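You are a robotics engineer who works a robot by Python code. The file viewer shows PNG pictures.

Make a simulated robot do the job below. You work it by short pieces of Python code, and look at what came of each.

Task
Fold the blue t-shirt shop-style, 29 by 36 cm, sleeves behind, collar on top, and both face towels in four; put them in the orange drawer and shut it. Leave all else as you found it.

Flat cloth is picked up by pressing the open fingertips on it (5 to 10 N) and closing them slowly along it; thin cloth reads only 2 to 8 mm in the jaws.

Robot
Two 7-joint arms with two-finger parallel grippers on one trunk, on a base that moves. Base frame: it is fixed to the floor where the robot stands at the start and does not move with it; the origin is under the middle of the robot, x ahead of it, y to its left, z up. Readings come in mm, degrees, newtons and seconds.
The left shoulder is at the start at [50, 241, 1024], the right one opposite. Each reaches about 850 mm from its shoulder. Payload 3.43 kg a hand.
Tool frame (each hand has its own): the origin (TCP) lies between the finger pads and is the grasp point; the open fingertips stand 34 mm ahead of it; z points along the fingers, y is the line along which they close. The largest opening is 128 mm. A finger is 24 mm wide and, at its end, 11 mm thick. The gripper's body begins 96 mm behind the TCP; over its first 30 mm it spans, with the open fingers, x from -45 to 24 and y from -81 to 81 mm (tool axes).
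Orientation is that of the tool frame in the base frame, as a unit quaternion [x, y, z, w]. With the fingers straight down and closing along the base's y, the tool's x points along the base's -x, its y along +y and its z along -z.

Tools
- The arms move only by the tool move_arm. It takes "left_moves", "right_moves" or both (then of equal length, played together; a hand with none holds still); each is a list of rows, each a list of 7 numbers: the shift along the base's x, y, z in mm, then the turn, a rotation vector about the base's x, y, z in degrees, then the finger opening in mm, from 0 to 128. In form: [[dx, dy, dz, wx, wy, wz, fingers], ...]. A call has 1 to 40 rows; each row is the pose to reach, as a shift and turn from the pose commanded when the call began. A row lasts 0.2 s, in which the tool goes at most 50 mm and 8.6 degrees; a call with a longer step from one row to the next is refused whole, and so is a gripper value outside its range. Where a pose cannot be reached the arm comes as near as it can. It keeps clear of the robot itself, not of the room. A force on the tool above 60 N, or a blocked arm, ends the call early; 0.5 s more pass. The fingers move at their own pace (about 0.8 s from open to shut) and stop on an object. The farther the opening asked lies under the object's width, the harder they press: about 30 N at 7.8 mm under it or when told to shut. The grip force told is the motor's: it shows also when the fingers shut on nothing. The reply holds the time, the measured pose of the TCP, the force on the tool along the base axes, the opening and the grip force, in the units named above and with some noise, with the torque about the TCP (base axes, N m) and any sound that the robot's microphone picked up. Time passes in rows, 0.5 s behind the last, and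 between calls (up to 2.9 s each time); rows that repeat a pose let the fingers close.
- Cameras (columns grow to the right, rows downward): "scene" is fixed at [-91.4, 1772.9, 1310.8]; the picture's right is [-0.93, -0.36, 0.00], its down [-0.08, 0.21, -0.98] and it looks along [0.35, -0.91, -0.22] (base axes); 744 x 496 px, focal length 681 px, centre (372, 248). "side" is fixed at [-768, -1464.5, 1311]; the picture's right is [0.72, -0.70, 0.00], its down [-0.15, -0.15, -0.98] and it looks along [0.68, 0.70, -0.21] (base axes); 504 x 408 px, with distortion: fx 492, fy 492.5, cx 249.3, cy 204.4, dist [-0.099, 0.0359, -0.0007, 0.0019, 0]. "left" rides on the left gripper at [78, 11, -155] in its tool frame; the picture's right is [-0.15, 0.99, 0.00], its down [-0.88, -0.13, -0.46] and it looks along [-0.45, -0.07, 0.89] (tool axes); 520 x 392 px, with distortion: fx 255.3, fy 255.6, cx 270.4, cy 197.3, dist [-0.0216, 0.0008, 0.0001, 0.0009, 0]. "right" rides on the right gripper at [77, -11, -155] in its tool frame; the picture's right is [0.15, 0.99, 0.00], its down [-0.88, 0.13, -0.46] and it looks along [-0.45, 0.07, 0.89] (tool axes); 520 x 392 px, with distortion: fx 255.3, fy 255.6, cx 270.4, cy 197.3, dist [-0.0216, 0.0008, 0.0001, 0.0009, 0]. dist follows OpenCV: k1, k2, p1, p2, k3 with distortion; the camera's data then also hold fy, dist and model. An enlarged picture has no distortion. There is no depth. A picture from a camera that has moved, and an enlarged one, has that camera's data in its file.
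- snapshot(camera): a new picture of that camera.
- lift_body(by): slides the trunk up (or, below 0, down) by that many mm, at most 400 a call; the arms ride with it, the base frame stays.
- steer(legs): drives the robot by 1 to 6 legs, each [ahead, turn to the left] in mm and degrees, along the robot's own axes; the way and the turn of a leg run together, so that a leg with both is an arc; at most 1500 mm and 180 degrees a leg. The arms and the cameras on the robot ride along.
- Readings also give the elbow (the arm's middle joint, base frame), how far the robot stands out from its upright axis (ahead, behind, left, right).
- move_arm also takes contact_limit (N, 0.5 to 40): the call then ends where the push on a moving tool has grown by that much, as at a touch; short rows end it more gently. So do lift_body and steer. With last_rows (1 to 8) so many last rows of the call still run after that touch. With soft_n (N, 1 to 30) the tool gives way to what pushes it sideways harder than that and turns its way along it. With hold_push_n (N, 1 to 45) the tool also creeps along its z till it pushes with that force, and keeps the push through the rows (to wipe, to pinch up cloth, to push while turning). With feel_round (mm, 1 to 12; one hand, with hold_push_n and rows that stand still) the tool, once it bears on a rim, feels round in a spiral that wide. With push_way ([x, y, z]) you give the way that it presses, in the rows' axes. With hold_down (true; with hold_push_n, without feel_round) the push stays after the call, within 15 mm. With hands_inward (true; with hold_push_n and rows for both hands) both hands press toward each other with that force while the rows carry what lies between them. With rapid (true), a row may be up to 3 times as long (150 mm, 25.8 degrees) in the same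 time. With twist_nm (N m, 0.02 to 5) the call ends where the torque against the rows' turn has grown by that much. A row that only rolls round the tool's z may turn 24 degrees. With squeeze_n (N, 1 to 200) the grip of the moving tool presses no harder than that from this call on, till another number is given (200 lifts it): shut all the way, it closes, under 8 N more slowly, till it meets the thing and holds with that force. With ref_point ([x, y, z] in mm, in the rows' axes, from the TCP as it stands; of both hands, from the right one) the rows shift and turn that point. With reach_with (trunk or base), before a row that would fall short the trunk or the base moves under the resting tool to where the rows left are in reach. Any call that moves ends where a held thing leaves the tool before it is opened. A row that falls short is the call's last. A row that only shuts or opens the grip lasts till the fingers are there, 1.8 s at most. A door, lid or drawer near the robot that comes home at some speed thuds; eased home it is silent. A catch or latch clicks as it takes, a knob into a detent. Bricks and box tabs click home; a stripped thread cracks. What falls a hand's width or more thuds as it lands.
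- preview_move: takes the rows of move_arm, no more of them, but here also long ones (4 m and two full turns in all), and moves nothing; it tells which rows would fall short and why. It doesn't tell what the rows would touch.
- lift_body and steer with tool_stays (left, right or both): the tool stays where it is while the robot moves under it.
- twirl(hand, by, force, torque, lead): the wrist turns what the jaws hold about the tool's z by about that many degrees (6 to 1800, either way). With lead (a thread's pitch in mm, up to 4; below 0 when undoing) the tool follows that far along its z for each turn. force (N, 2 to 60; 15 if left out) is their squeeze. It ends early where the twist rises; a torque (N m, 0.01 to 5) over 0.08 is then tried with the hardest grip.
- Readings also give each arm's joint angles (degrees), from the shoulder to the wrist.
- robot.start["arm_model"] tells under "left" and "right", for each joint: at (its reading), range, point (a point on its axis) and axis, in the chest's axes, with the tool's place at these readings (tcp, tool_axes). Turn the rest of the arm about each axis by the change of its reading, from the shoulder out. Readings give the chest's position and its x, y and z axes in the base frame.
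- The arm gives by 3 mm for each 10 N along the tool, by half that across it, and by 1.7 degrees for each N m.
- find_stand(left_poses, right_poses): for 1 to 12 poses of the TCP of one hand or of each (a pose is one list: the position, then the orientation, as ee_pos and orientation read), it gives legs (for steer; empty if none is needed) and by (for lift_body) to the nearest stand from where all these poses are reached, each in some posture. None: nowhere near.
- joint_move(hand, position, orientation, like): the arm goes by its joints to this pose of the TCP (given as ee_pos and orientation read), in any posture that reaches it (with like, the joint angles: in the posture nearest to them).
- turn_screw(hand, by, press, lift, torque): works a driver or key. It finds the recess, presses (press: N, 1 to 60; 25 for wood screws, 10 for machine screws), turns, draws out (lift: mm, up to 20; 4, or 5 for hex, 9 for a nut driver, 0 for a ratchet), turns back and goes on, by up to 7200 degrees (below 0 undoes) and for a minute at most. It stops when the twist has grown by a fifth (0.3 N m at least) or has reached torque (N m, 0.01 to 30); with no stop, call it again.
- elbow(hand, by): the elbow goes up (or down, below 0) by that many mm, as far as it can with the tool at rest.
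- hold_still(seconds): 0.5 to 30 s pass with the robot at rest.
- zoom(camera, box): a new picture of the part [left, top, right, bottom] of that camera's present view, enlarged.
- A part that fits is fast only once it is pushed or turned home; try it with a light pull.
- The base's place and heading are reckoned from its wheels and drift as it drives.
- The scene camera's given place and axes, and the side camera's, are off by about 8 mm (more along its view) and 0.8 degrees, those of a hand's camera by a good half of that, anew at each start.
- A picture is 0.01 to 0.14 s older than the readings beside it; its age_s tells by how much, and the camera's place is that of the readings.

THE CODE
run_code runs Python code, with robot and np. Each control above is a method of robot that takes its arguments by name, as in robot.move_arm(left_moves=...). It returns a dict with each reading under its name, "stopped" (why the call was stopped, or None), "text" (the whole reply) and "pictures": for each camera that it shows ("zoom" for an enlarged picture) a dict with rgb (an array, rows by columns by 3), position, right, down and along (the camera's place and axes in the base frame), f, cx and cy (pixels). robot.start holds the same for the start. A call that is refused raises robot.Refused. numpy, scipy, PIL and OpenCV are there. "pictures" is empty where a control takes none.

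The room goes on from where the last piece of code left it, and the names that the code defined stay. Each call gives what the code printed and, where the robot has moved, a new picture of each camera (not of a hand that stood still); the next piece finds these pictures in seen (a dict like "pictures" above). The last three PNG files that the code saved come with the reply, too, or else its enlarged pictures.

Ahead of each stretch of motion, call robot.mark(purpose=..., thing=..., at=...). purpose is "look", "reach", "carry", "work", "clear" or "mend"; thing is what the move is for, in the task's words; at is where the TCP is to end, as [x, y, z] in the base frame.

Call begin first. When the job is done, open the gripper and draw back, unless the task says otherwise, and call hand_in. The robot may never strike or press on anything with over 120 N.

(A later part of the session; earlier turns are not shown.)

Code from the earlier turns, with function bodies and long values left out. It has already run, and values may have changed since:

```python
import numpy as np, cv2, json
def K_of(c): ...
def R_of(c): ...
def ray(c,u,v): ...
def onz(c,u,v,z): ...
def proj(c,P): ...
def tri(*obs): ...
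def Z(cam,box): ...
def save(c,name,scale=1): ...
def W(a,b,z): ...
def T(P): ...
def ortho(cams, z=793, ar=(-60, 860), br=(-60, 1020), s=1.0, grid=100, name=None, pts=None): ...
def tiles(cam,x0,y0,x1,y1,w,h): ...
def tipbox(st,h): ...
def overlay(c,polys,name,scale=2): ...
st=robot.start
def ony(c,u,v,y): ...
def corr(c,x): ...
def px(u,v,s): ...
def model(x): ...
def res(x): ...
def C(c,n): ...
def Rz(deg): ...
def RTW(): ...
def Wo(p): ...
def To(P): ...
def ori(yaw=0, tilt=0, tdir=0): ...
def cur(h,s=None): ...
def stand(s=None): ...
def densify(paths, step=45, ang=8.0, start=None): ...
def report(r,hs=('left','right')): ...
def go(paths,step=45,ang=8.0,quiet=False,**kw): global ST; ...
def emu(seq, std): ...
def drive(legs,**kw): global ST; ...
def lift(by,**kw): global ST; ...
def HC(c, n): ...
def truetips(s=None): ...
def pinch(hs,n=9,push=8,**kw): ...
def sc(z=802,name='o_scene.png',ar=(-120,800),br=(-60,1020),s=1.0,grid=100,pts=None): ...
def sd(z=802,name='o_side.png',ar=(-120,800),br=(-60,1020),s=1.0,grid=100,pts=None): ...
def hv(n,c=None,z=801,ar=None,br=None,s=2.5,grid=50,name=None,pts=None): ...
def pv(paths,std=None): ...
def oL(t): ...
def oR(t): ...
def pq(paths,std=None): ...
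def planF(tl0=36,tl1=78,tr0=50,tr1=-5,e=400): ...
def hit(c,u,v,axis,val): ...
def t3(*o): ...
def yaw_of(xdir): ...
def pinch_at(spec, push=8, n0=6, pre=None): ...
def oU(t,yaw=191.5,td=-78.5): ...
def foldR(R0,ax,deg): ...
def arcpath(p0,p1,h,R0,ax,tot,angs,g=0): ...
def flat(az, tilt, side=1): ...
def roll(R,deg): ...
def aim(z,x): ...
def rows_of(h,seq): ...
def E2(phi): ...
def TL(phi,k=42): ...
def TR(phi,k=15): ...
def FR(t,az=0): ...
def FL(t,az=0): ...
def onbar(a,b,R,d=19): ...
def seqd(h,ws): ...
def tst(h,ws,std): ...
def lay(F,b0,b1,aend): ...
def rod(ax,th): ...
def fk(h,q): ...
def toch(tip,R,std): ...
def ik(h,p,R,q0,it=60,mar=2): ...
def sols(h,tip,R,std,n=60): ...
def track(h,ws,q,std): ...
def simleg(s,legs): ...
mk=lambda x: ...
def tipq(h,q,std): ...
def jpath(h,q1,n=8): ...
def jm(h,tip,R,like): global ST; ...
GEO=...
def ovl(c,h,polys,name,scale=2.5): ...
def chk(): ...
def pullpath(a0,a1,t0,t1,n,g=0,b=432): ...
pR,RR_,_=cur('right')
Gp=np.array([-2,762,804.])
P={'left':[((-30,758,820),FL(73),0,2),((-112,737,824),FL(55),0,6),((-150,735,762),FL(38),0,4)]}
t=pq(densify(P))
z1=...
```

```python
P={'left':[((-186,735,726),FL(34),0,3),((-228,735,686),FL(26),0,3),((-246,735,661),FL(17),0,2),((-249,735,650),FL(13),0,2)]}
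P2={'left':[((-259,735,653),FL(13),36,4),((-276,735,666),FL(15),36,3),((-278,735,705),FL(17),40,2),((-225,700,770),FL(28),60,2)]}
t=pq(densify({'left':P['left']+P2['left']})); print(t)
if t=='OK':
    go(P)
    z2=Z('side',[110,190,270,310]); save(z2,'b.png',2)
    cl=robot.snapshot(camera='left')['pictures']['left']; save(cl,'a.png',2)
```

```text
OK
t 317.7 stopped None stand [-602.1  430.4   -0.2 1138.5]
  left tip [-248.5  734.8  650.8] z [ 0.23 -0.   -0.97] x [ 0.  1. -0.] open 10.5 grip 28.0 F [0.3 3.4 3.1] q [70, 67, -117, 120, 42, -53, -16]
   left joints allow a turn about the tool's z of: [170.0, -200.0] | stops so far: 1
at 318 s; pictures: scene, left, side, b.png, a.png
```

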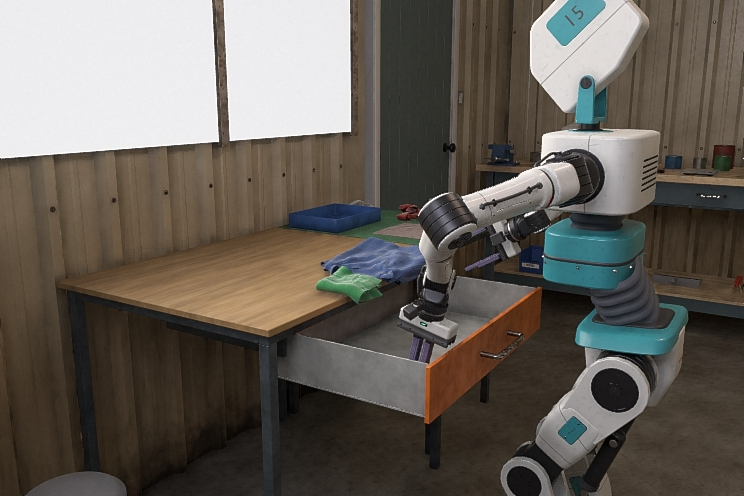

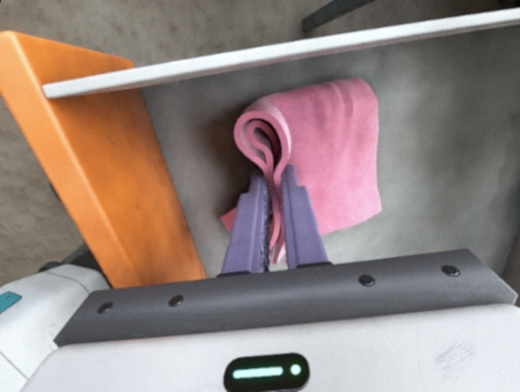

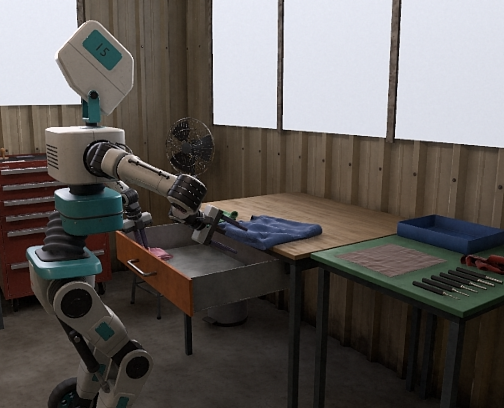

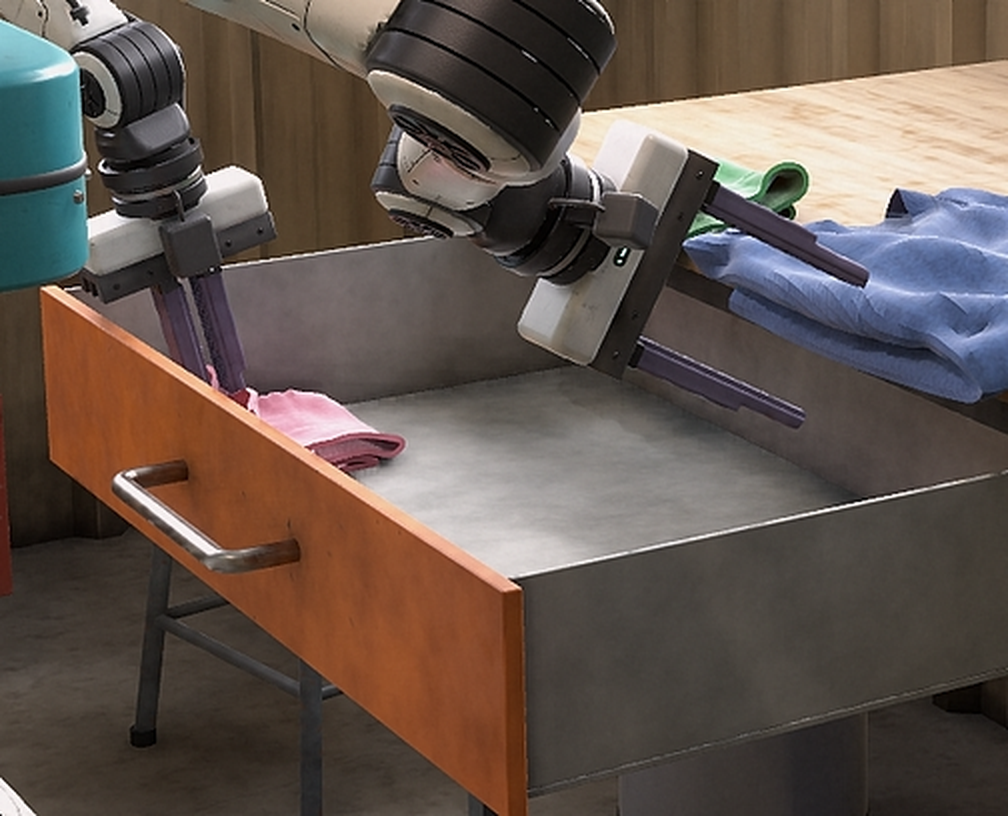

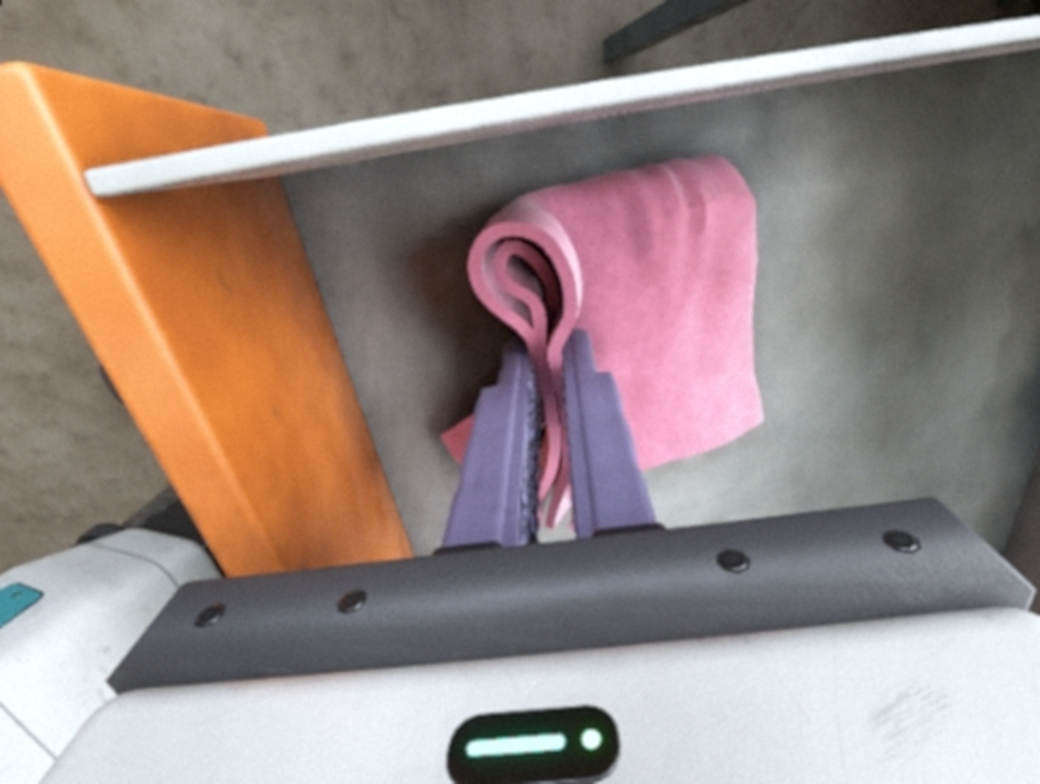

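```python
CL=HC(cl,'left')
for nm,(u,v),z in [('panel inner top',(88,178),746),('panel inner top2',(290,570),746),('panel outer top',(0,190),746),('panel outer2',(225,572),746),('floor corner',(283,180),627),('floor line',(412,555),627),('wall top in',(100,196),746),('wall top in2',(1030,42),746),('far L',(738,160),640),('far R',(763,420),645),('crease',(600,178),640),('corner',(442,433),635)]:
    print(nm,hit(CL,*px(u,v,2),2,z))
```

```text
panel inner top [-331.5  822.6  746. ]
panel inner top2 [-331.3  740.2  746. ]
panel outer top [-343.9  823.2  746. ]
panel outer2 [-343.8  744.3  746. ]
floor corner [-330.5  817.3  627. ]
floor line [-332.9  633.9  627. ]
wall top in [-331.1  819.8  746. ]
wall top in2 [-157.4  819.1  746. ]
far L [-157.   795.6  640. ]
far R [-143.9  672.1  645. ]
crease [-215.5  798.5  640. ]
corner [-299.9  704.3  635. ]
at 318 s; pictures: none, as the robot has not moved
```

```python
P2={'left':[((-259,735,653),FL(8),34,4),((-281,735,665),FL(2),34,3),((-281,735,700),FL(4),34,2),((-225,715,765),FL(18),60,2)]}
t=pq(densify(P2)); print(t)
if t=='OK':
    robot.mark(purpose='clear',thing='pink face towel',at=Wo([-235,715,797]).tolist())
    go(P2)
    cl=hv('left',z=645,ar=(-360,0),br=(520,860),s=2.6); save(cl,'a.png',2)
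    z2=Z('side',[110,190,270,310]); save(z2,'b.png',2)
```

```text
OK
t 320.8 stopped None stand [-602.1  430.4   -0.2 1138.9]
  left tip [-225.4  715.9  763.6] z [ 0.31  0.   -0.95] x [0. 1. 0.] open 59.7 grip 0.1 F [-1.3  2.7 -0.5] q [84, 72, -111, 134, 51, -66, -19]
   left joints allow a turn about the tool's z of: [160.0, -190.0] | stops so far: 1
at 321 s; pictures: scene, left, side, left.png, a.png, b.png
```

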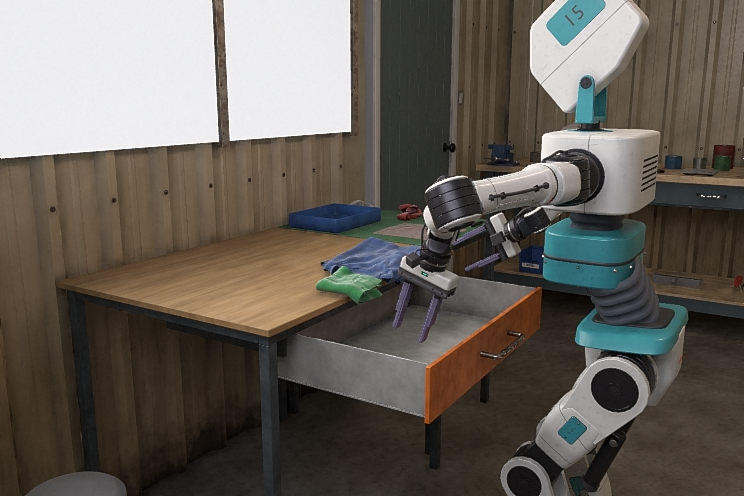

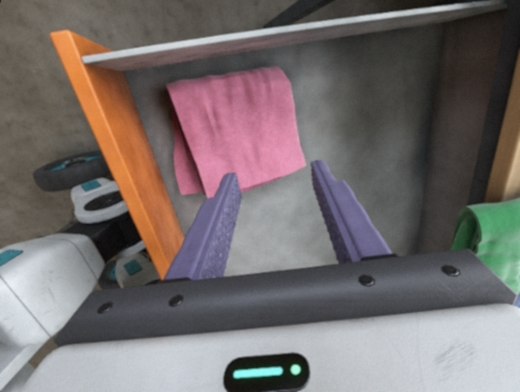

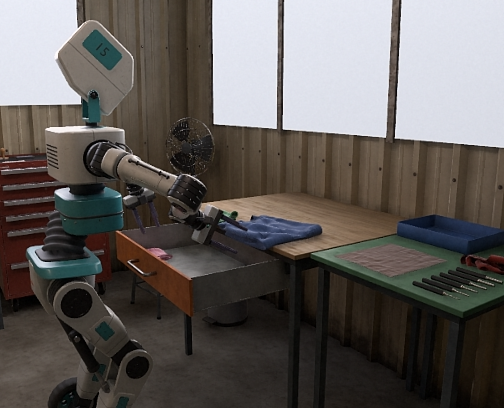

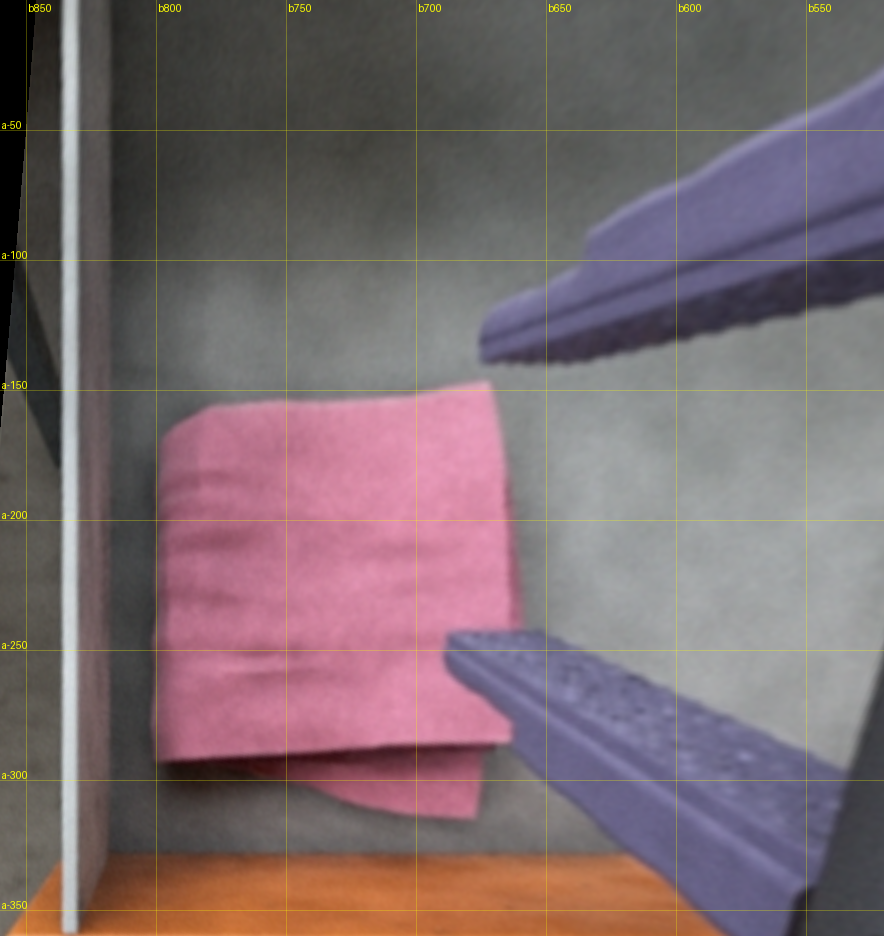

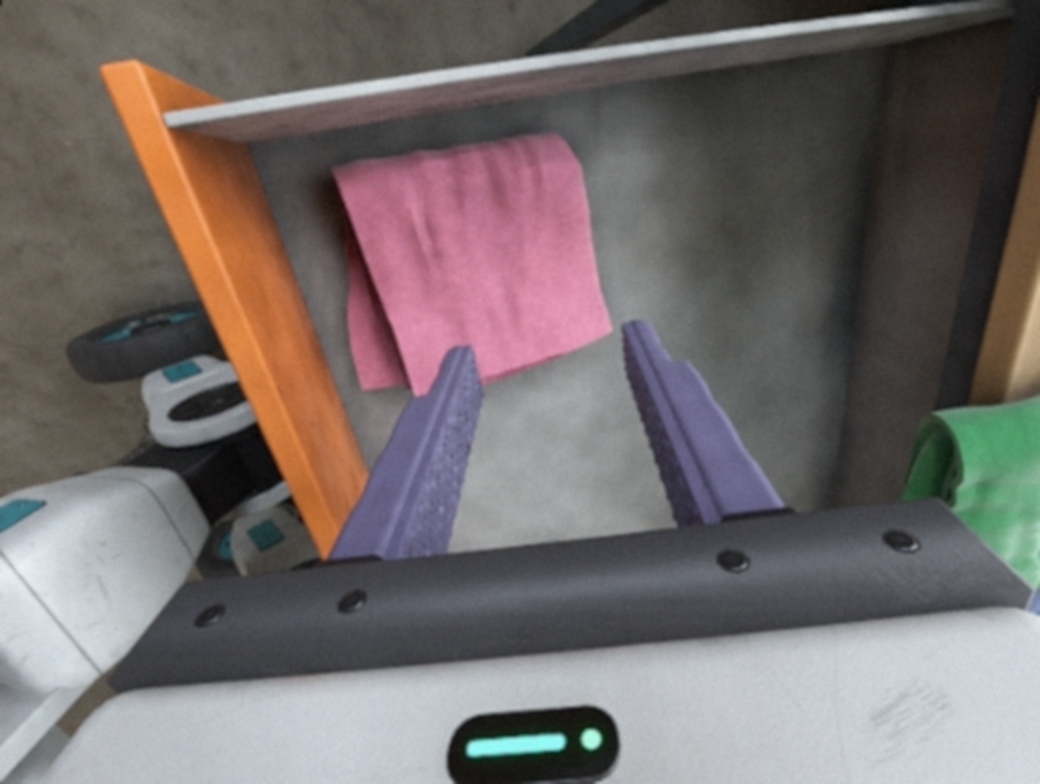

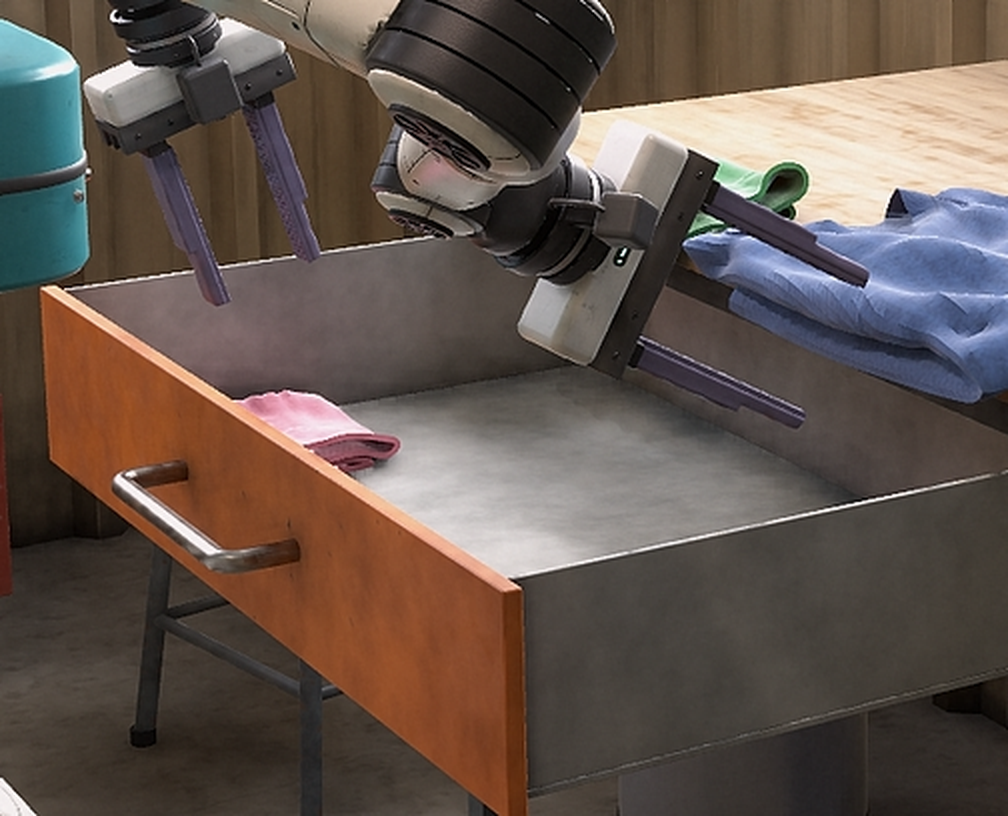

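```python
P={'left':[((-140,645,785),FL(45),80),((-68,579,810),FL(78),92)]}
full={'left':P['left']+[((-3,578,803),FL(80),92),((0,578,809),FL(48),30),((-100,590,825),FL(46),0),((-85,660,790),FL(46),0),((-33,700,725),FL(46),0),((-88,700,648),FL(45),0),((-115,700,695),FL(45),34)]}
t=pq(densify(P)); print(t, pq(densify(full,step=70,ang=14)))
if t=='OK':
    robot.mark(purpose='reach',thing='green face towel',at=Wo([-36,578,809]).tolist())
    go(P)
    cl=robot.snapshot(camera='left')['pictures']['left']; cL3=ovl(cl,'left',GEO[:2],'a.png',2)
    z1=Z('scene',[290,250,430,340]); save(z1,'c.png',1.4)
```

```text
OK OK
t 323.3 stopped None stand [-602.1  430.4   -0.2 1139.2]
  left tip [-68.2 579.2 810. ] z [ 0.98 -0.   -0.21] x [ 0.  1. -0.] open 92.7 grip 0.1 F [-0.4  2.2 -0.6] q [60, 37, -115, 114, -31, -87, 25]
   left joints allow a turn about the tool's z of: [220.0, -210.0] | stops so far: 1
at 323 s; pictures: scene, left, side, a.png, c.png
```

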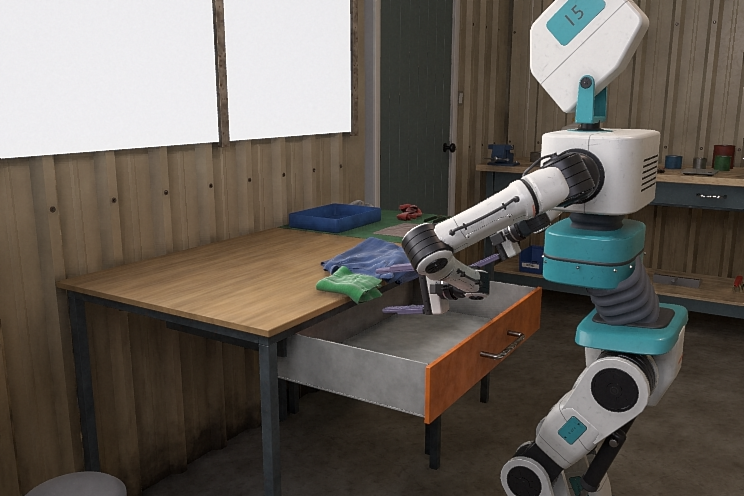

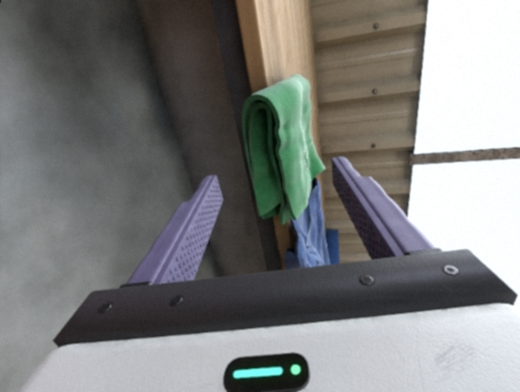

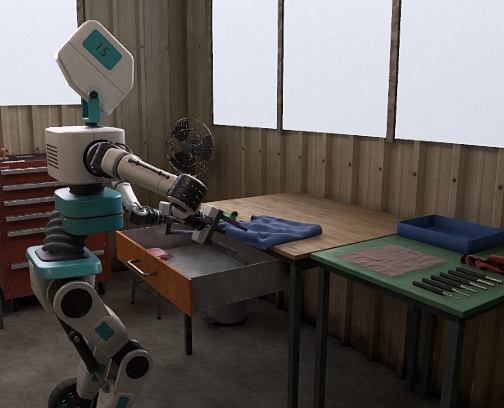

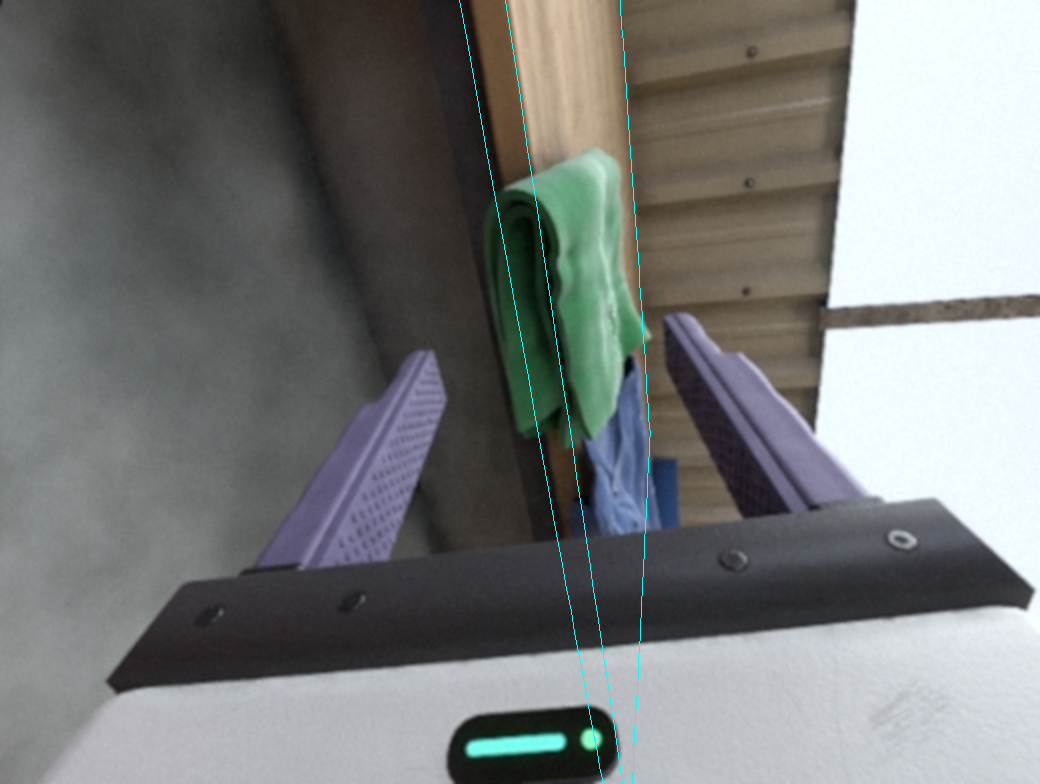

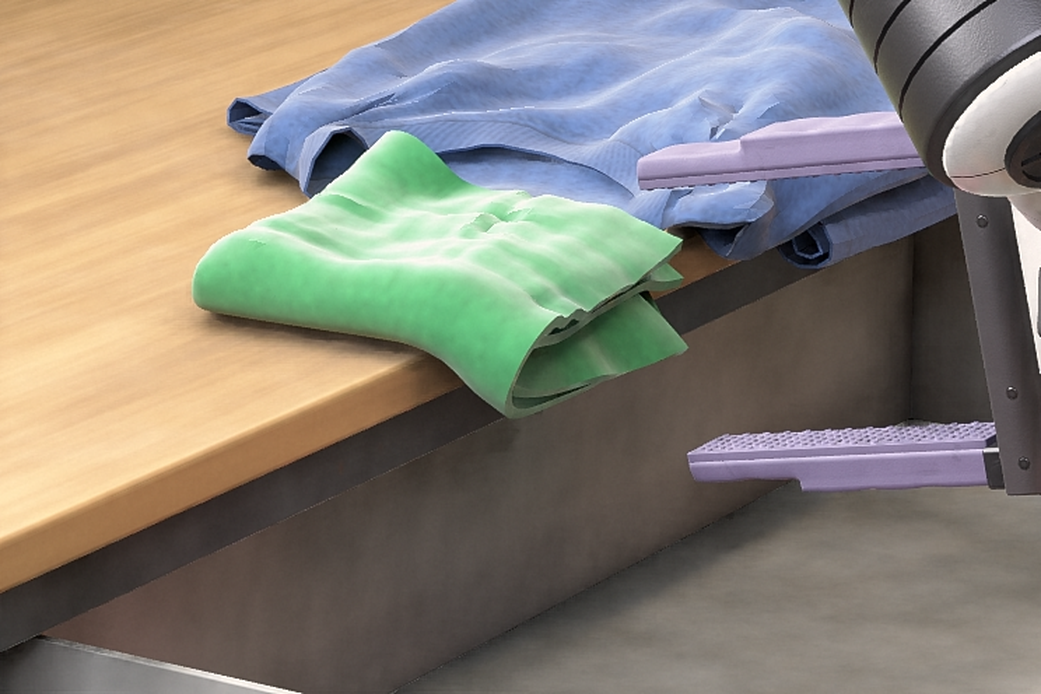

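```python
P={'left':[((-35,578,805),FL(80),90,1),((-3,578,801),FL(80),86,2),((-3,578,808),FL(76),34,4),((0,578,808),FL(46),28,5),((0,578,808),FL(46),0,1),((0,578,808),FL(46),0,1)]}
go(P,squeeze_n=30)
z1=Z('scene',[290,250,430,340]); save(z1,'c.png',1.4)
```

```text
t 327.6 stopped None stand [-602.   430.3   -0.2 1139. ]
  left tip [ -0.2 577.2 810.1] z [ 0.72 -0.   -0.69] x [0. 1. 0.] open 10.5 grip 26.5 F [-0.3  2.5  1.5] q [79, 37, -104, 106, 27, -66, 0]
   left joints allow a turn about the tool's z of: [210.0, -250.0] | stops so far: 1
at 328 s; pictures: scene, left, side, c.png
```

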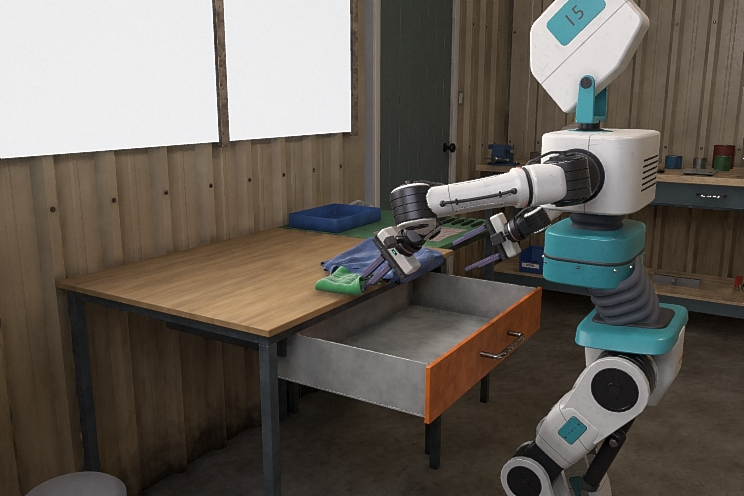

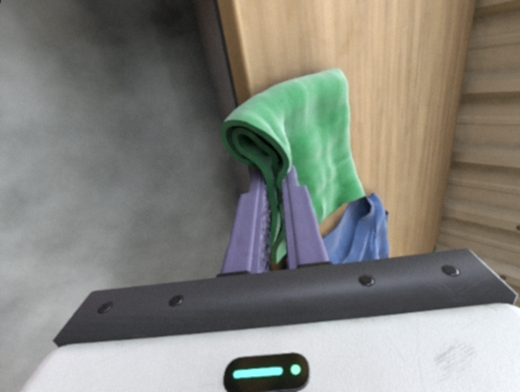

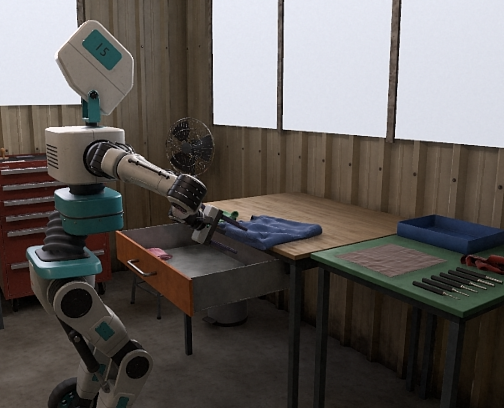

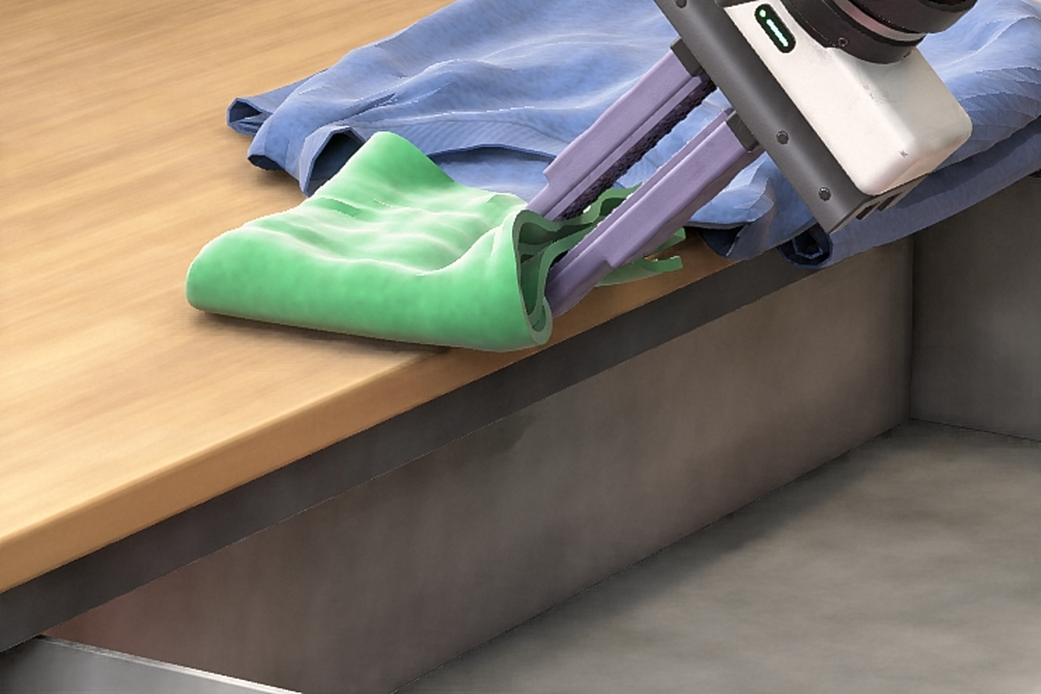

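```python
F46=FL(46)
P={'left':[((-25,590,820),F46,0,2),((-108,665,820),F46,0,6),((-85,698,775),F46,0,3),((-34,705,732),F46,0,4),((-42,705,710),F46,0,2),((-70,705,682),F46,0,3),((-88,705,651),F46,0,3)]}
t=pq(densify(P)); print(t)
if t=='OK':
    robot.mark(purpose='carry',thing='green face towel',at=Wo([-112,705,675]).tolist())
    go(P)
    z2=Z('side',[110,190,270,310]); save(z2,'b.png',2)
    cl=robot.snapshot(camera='left')['pictures']['left']; save(cl,'a.png',2)
```

```text
OK
t 332.7 stopped None stand [-602.   430.4   -0.2 1138.6]
  left tip [-88.  704.7 649.6] z [ 0.72  0.   -0.69] x [-0.  1. -0.] open 10.2 grip 25.6 F [-0.1  2.   1.1] q [58, 53, -111, 104, -6, -50, 17]
   left joints allow a turn about the tool's z of: [210.0, -270.0] | stops so far: 1
at 333 s; pictures: scene, left, side, b.png, a.png
```

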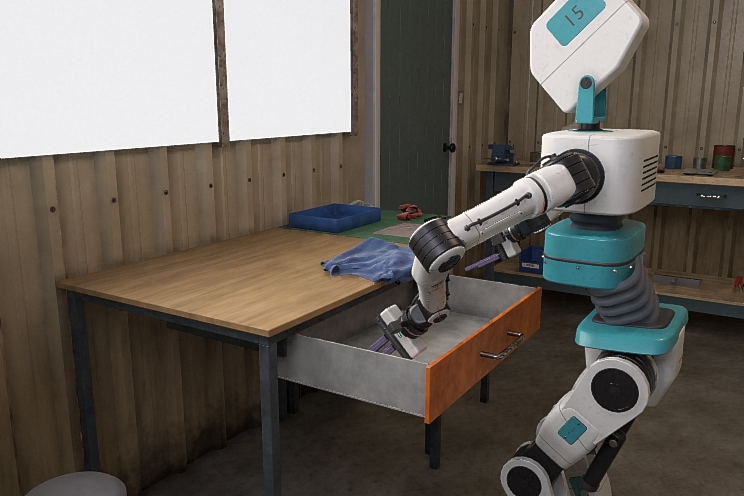

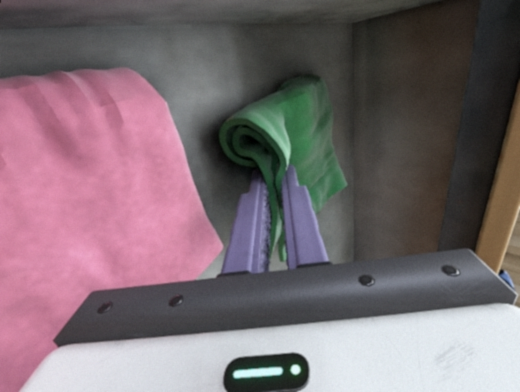

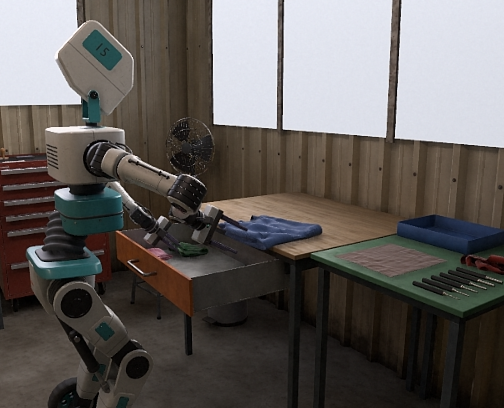

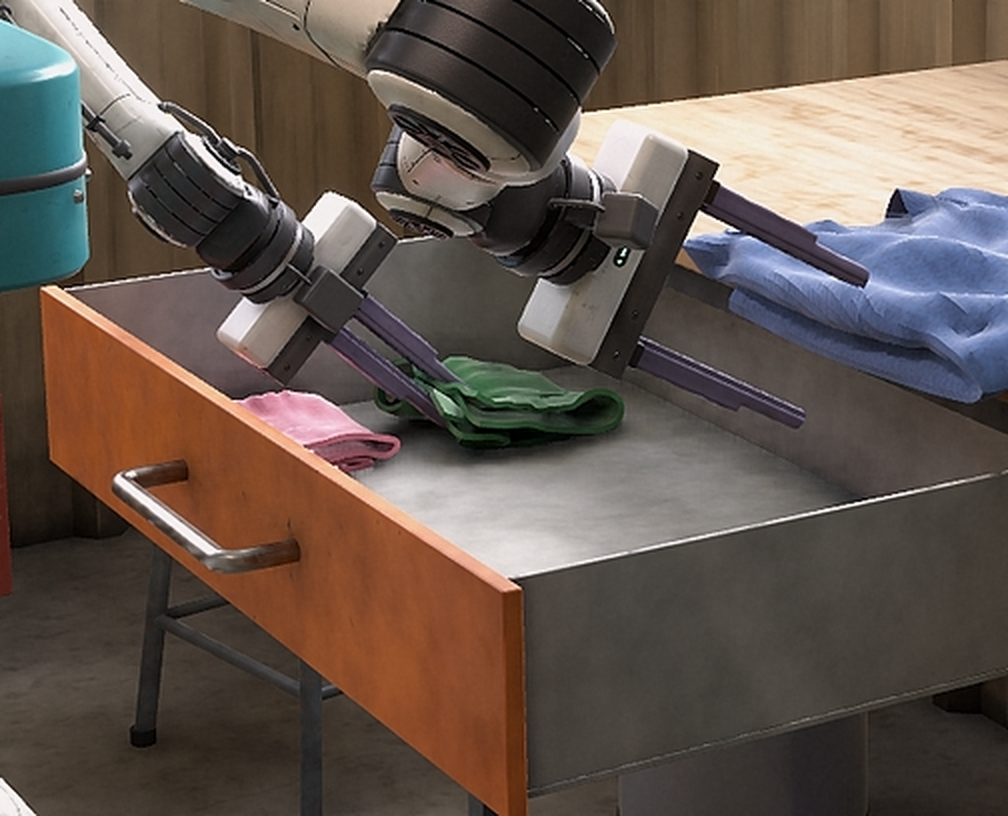

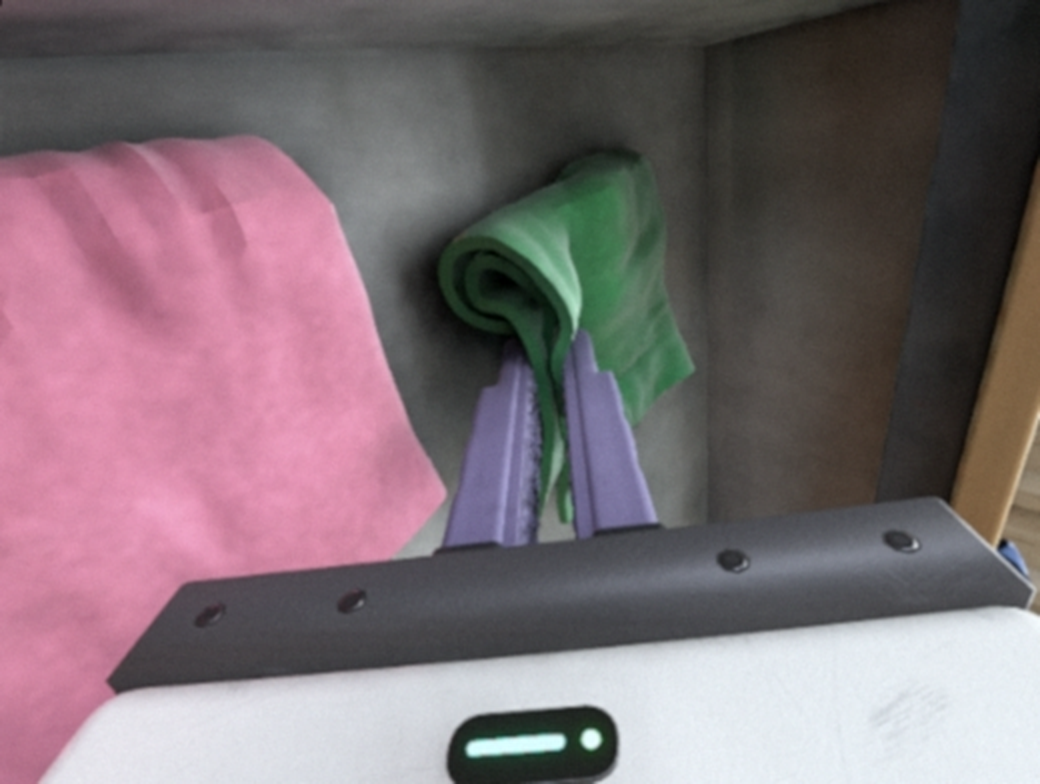

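```python
y46=F46[:,1]; z46=F46[:,2]; p0=np.array([-88,705,650.])+y46*8
P={'left':[(p0,F46,34,3),(p0-z46*48+[-3,0,-3],F46,36,4),((-135,690,750),FL(38),60,3)]}
t=pq(densify(P)); print(t,y46)
if t=='OK':
    robot.mark(purpose='clear',thing='green face towel',at=Wo([-156,690,777]).tolist())
    go(P)
    z2=Z('side',[140,220,240,290]); save(z2,'b.png',2)
    cl=hv('left',z=645,ar=(-350,100),br=(520,860),s=2.2); save(cl,'a.png',2)
```

```text
OK [ 0.69 -0.    0.72]
t 335.3 stopped None stand [-602.1  430.4   -0.2 1138.5]
  left tip [-134.7  690.9  749.3] z [ 0.61  0.01 -0.79] x [-0.    1.    0.01] open 60.3 grip 0.0 F [-0.3  1.5 -2.3] q [73, 63, -110, 126, 20, -61, -1]
   left joints allow a turn about the tool's z of: [190.0, -260.0] | stops so far: 1
at 335 s; pictures: scene, left, side, b.png, left.png, a.png
```

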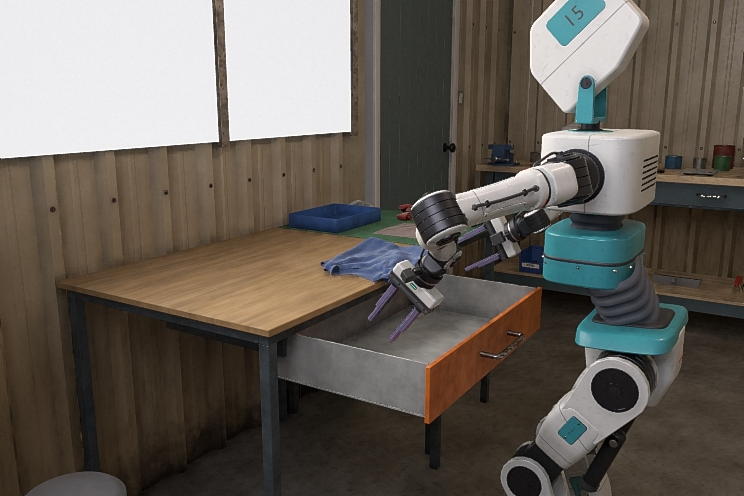

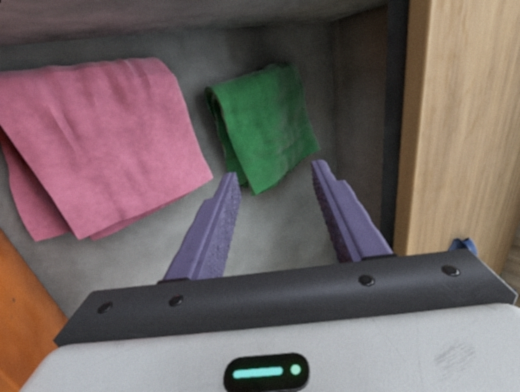

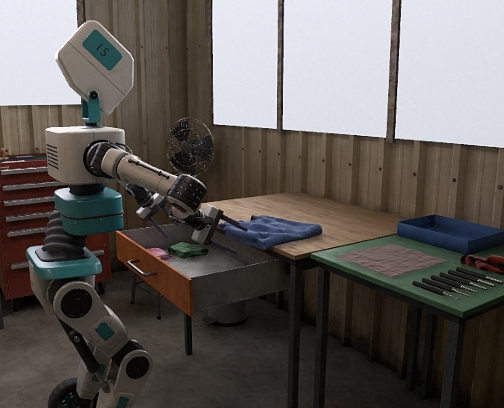

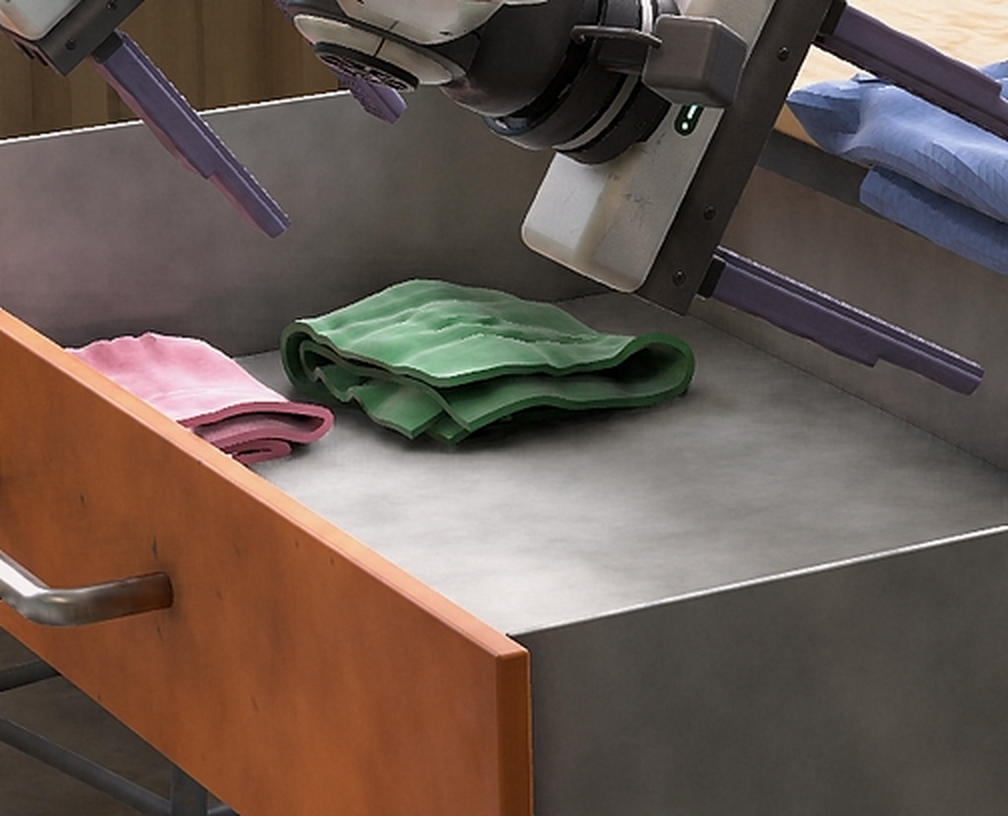

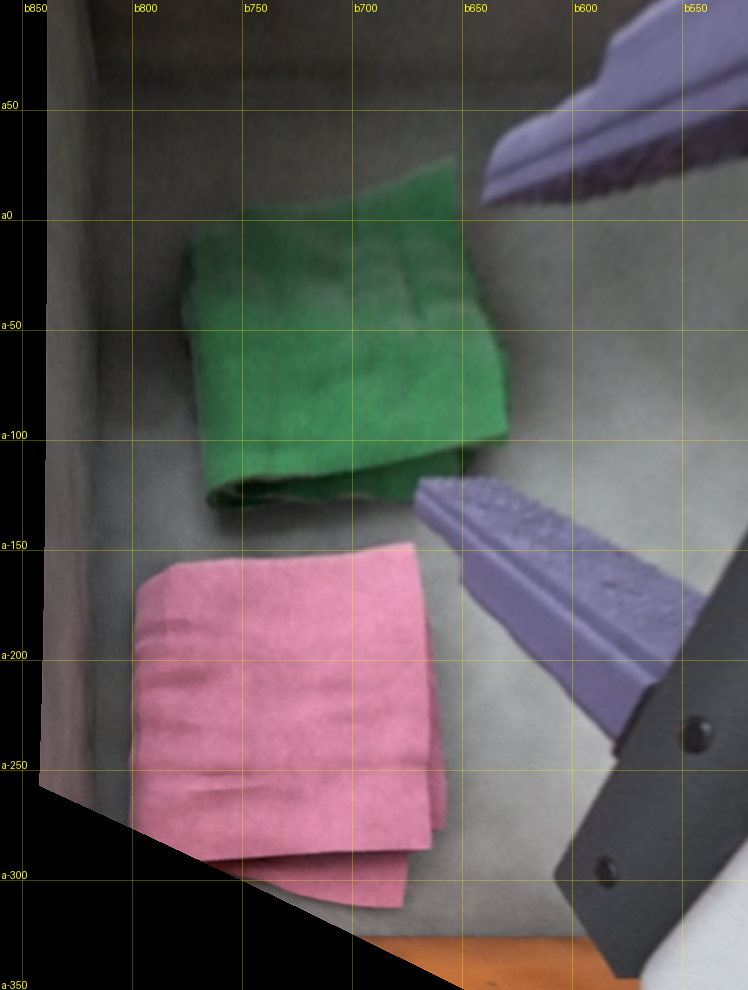

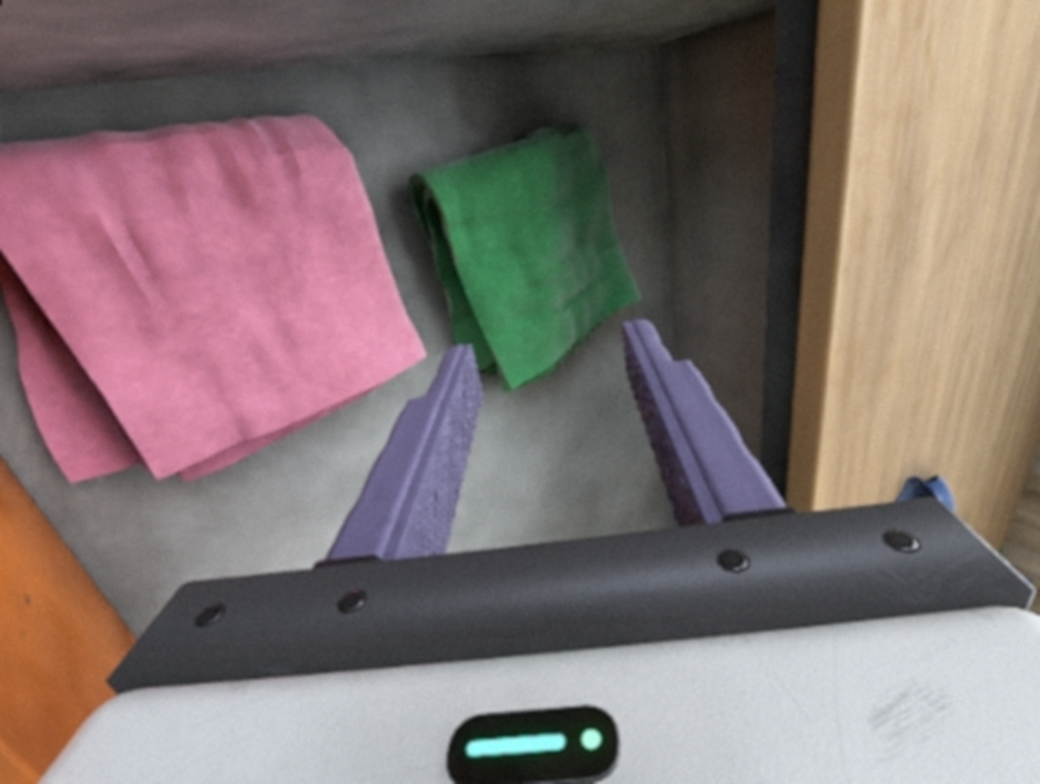

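```python
import os,glob,time
L=[]
for k,v in list(globals().items()):
    if isinstance(v,dict) and 'rgb' in v: L.append((k,v['rgb'].shape[:2],np.round(T(v['position'])).tolist()))
    elif isinstance(v,dict) and 'pictures' in v and v['pictures']: L.append((k,'reply',v.get('clock'),list(v['pictures'])))
for l in L: print(l)
for f in sorted(glob.glob('*.png'),key=os.path.getmtime): print(f,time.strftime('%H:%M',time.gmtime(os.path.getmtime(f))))
print(os.getcwd())
```

```text
('z1', (496, 744), [-951.0, 2052.0, 1311.0])
('z2', (408, 504), [-1015.0, -1255.0, 1311.0])
('z3', (392, 520), [-273.0, 817.0, 969.0])
('za', (496, 744), [-951.0, 2052.0, 1311.0])
('zb', (408, 504), [-1015.0, -1255.0, 1311.0])
('zc', (496, 744), [-951.0, 2052.0, 1311.0])
('L0', (392, 520), [-219.0, 526.0, 1186.0])
('zd', (408, 504), [-1013.0, -1252.0, 1310.0])
('ze', (496, 744), [-954.0, 2045.0, 1308.0])
('zf', (408, 504), [-1015.0, -1255.0, 1311.0])
('zg', (496, 744), [-951.0, 2052.0, 1311.0])
('zh', (408, 504), [-1015.0, -1255.0, 1311.0])
('st', 'reply', 0.0, ['scene', 'right', 'left', 'side'])
('zi', (496, 744), [-951.0, 2052.0, 1311.0])
('zj', (408, 504), [-1015.0, -1255.0, 1311.0])
('zz', (496, 744), [-954.0, 2045.0, 1308.0])
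('za_', (496, 744), [-951.0, 2052.0, 1311.0])
('zb_', (392, 520), [178.0, 1190.0, 838.0])
('zc_', (408, 504), [-1015.0, -1255.0, 1311.0])
('c', (392, 520), [386.0, 611.0, 1014.0])
('s', 'reply', None, ['side'])
('cl', (392, 520), [-243.0, 762.0, 906.0])
('cr', (392, 520), [-168.0, 349.0, 803.0])
('clh', (392, 520), [109.0, 578.0, 962.0])
('zfc', (408, 504), [-1013.0, -1252.0, 1310.0])
('cL', (392, 520), [142.0, 871.0, 1132.0])
('cR', (392, 520), [60.0, 680.0, 1109.0])
('hl', (392, 520), [65.0, 957.0, 1360.0])
('hr', (392, 520), [85.0, 495.0, 1081.0])
('h1', (392, 520), [146.0, 867.0, 1138.0])
('h2', (392, 520), [61.0, 679.0, 1114.0])
('h3', (408, 504), [-1013.0, -1252.0, 1310.0])
('ca', (496, 744), [-954.0, 2045.0, 1308.0])
('cb', (408, 504), [-1013.0, -1252.0, 1310.0])
('hb', (392, 520), [189.0, 1196.0, 837.0])
('zl', (392, 520), [-273.0, 818.0, 969.0])
('zs', (496, 744), [-954.0, 2045.0, 1308.0])
('zd_', (408, 504), [-1015.0, -1255.0, 1311.0])
('cs', (496, 744), [-954.0, 2045.0, 1308.0])
('cd', (408, 504), [-1013.0, -1252.0, 1310.0])
('zr', (392, 520), [-354.0, 329.0, 875.0])
('zq', (496, 744), [-954.0, 2045.0, 1308.0])
('sdc', (408, 504), [-1013.0, -1252.0, 1310.0])
('cR_a', (392, 520), [-75.0, 335.0, 1124.0])
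('cL1', (392, 520), [-274.0, 818.0, 971.0])
('cR1', (392, 520), [-346.0, 319.0, 881.0])
('ZR', (392, 520), [-348.0, 329.0, 881.0])
('ZL', (392, 520), [-278.0, 827.0, 971.0])
('cL2', (392, 520), [-247.0, 843.0, 856.0])
('CL', (392, 520), [-283.0, 817.0, 842.0])
('cL3', (392, 520), [-256.0, 662.0, 860.0])
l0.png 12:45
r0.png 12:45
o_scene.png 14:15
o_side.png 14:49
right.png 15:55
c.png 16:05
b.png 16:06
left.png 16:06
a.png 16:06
/workdir/runs/start0
at 335 s; pictures: none, as the robot has not moved
```

```python
zA=Z('scene',[310,225,430,300]); save(zA,'a.png',1.8)
zB=Z('side',[210,200,330,270]); save(zB,'b.png',2.2)
ortho(C(st['pictures']['side'],'side'),z=800,ar=(-60,800),br=(-40,1000),s=1.0,grid=100,name='c.png')
```

```text
at 335 s; pictures: a.png, b.png, c.png
```

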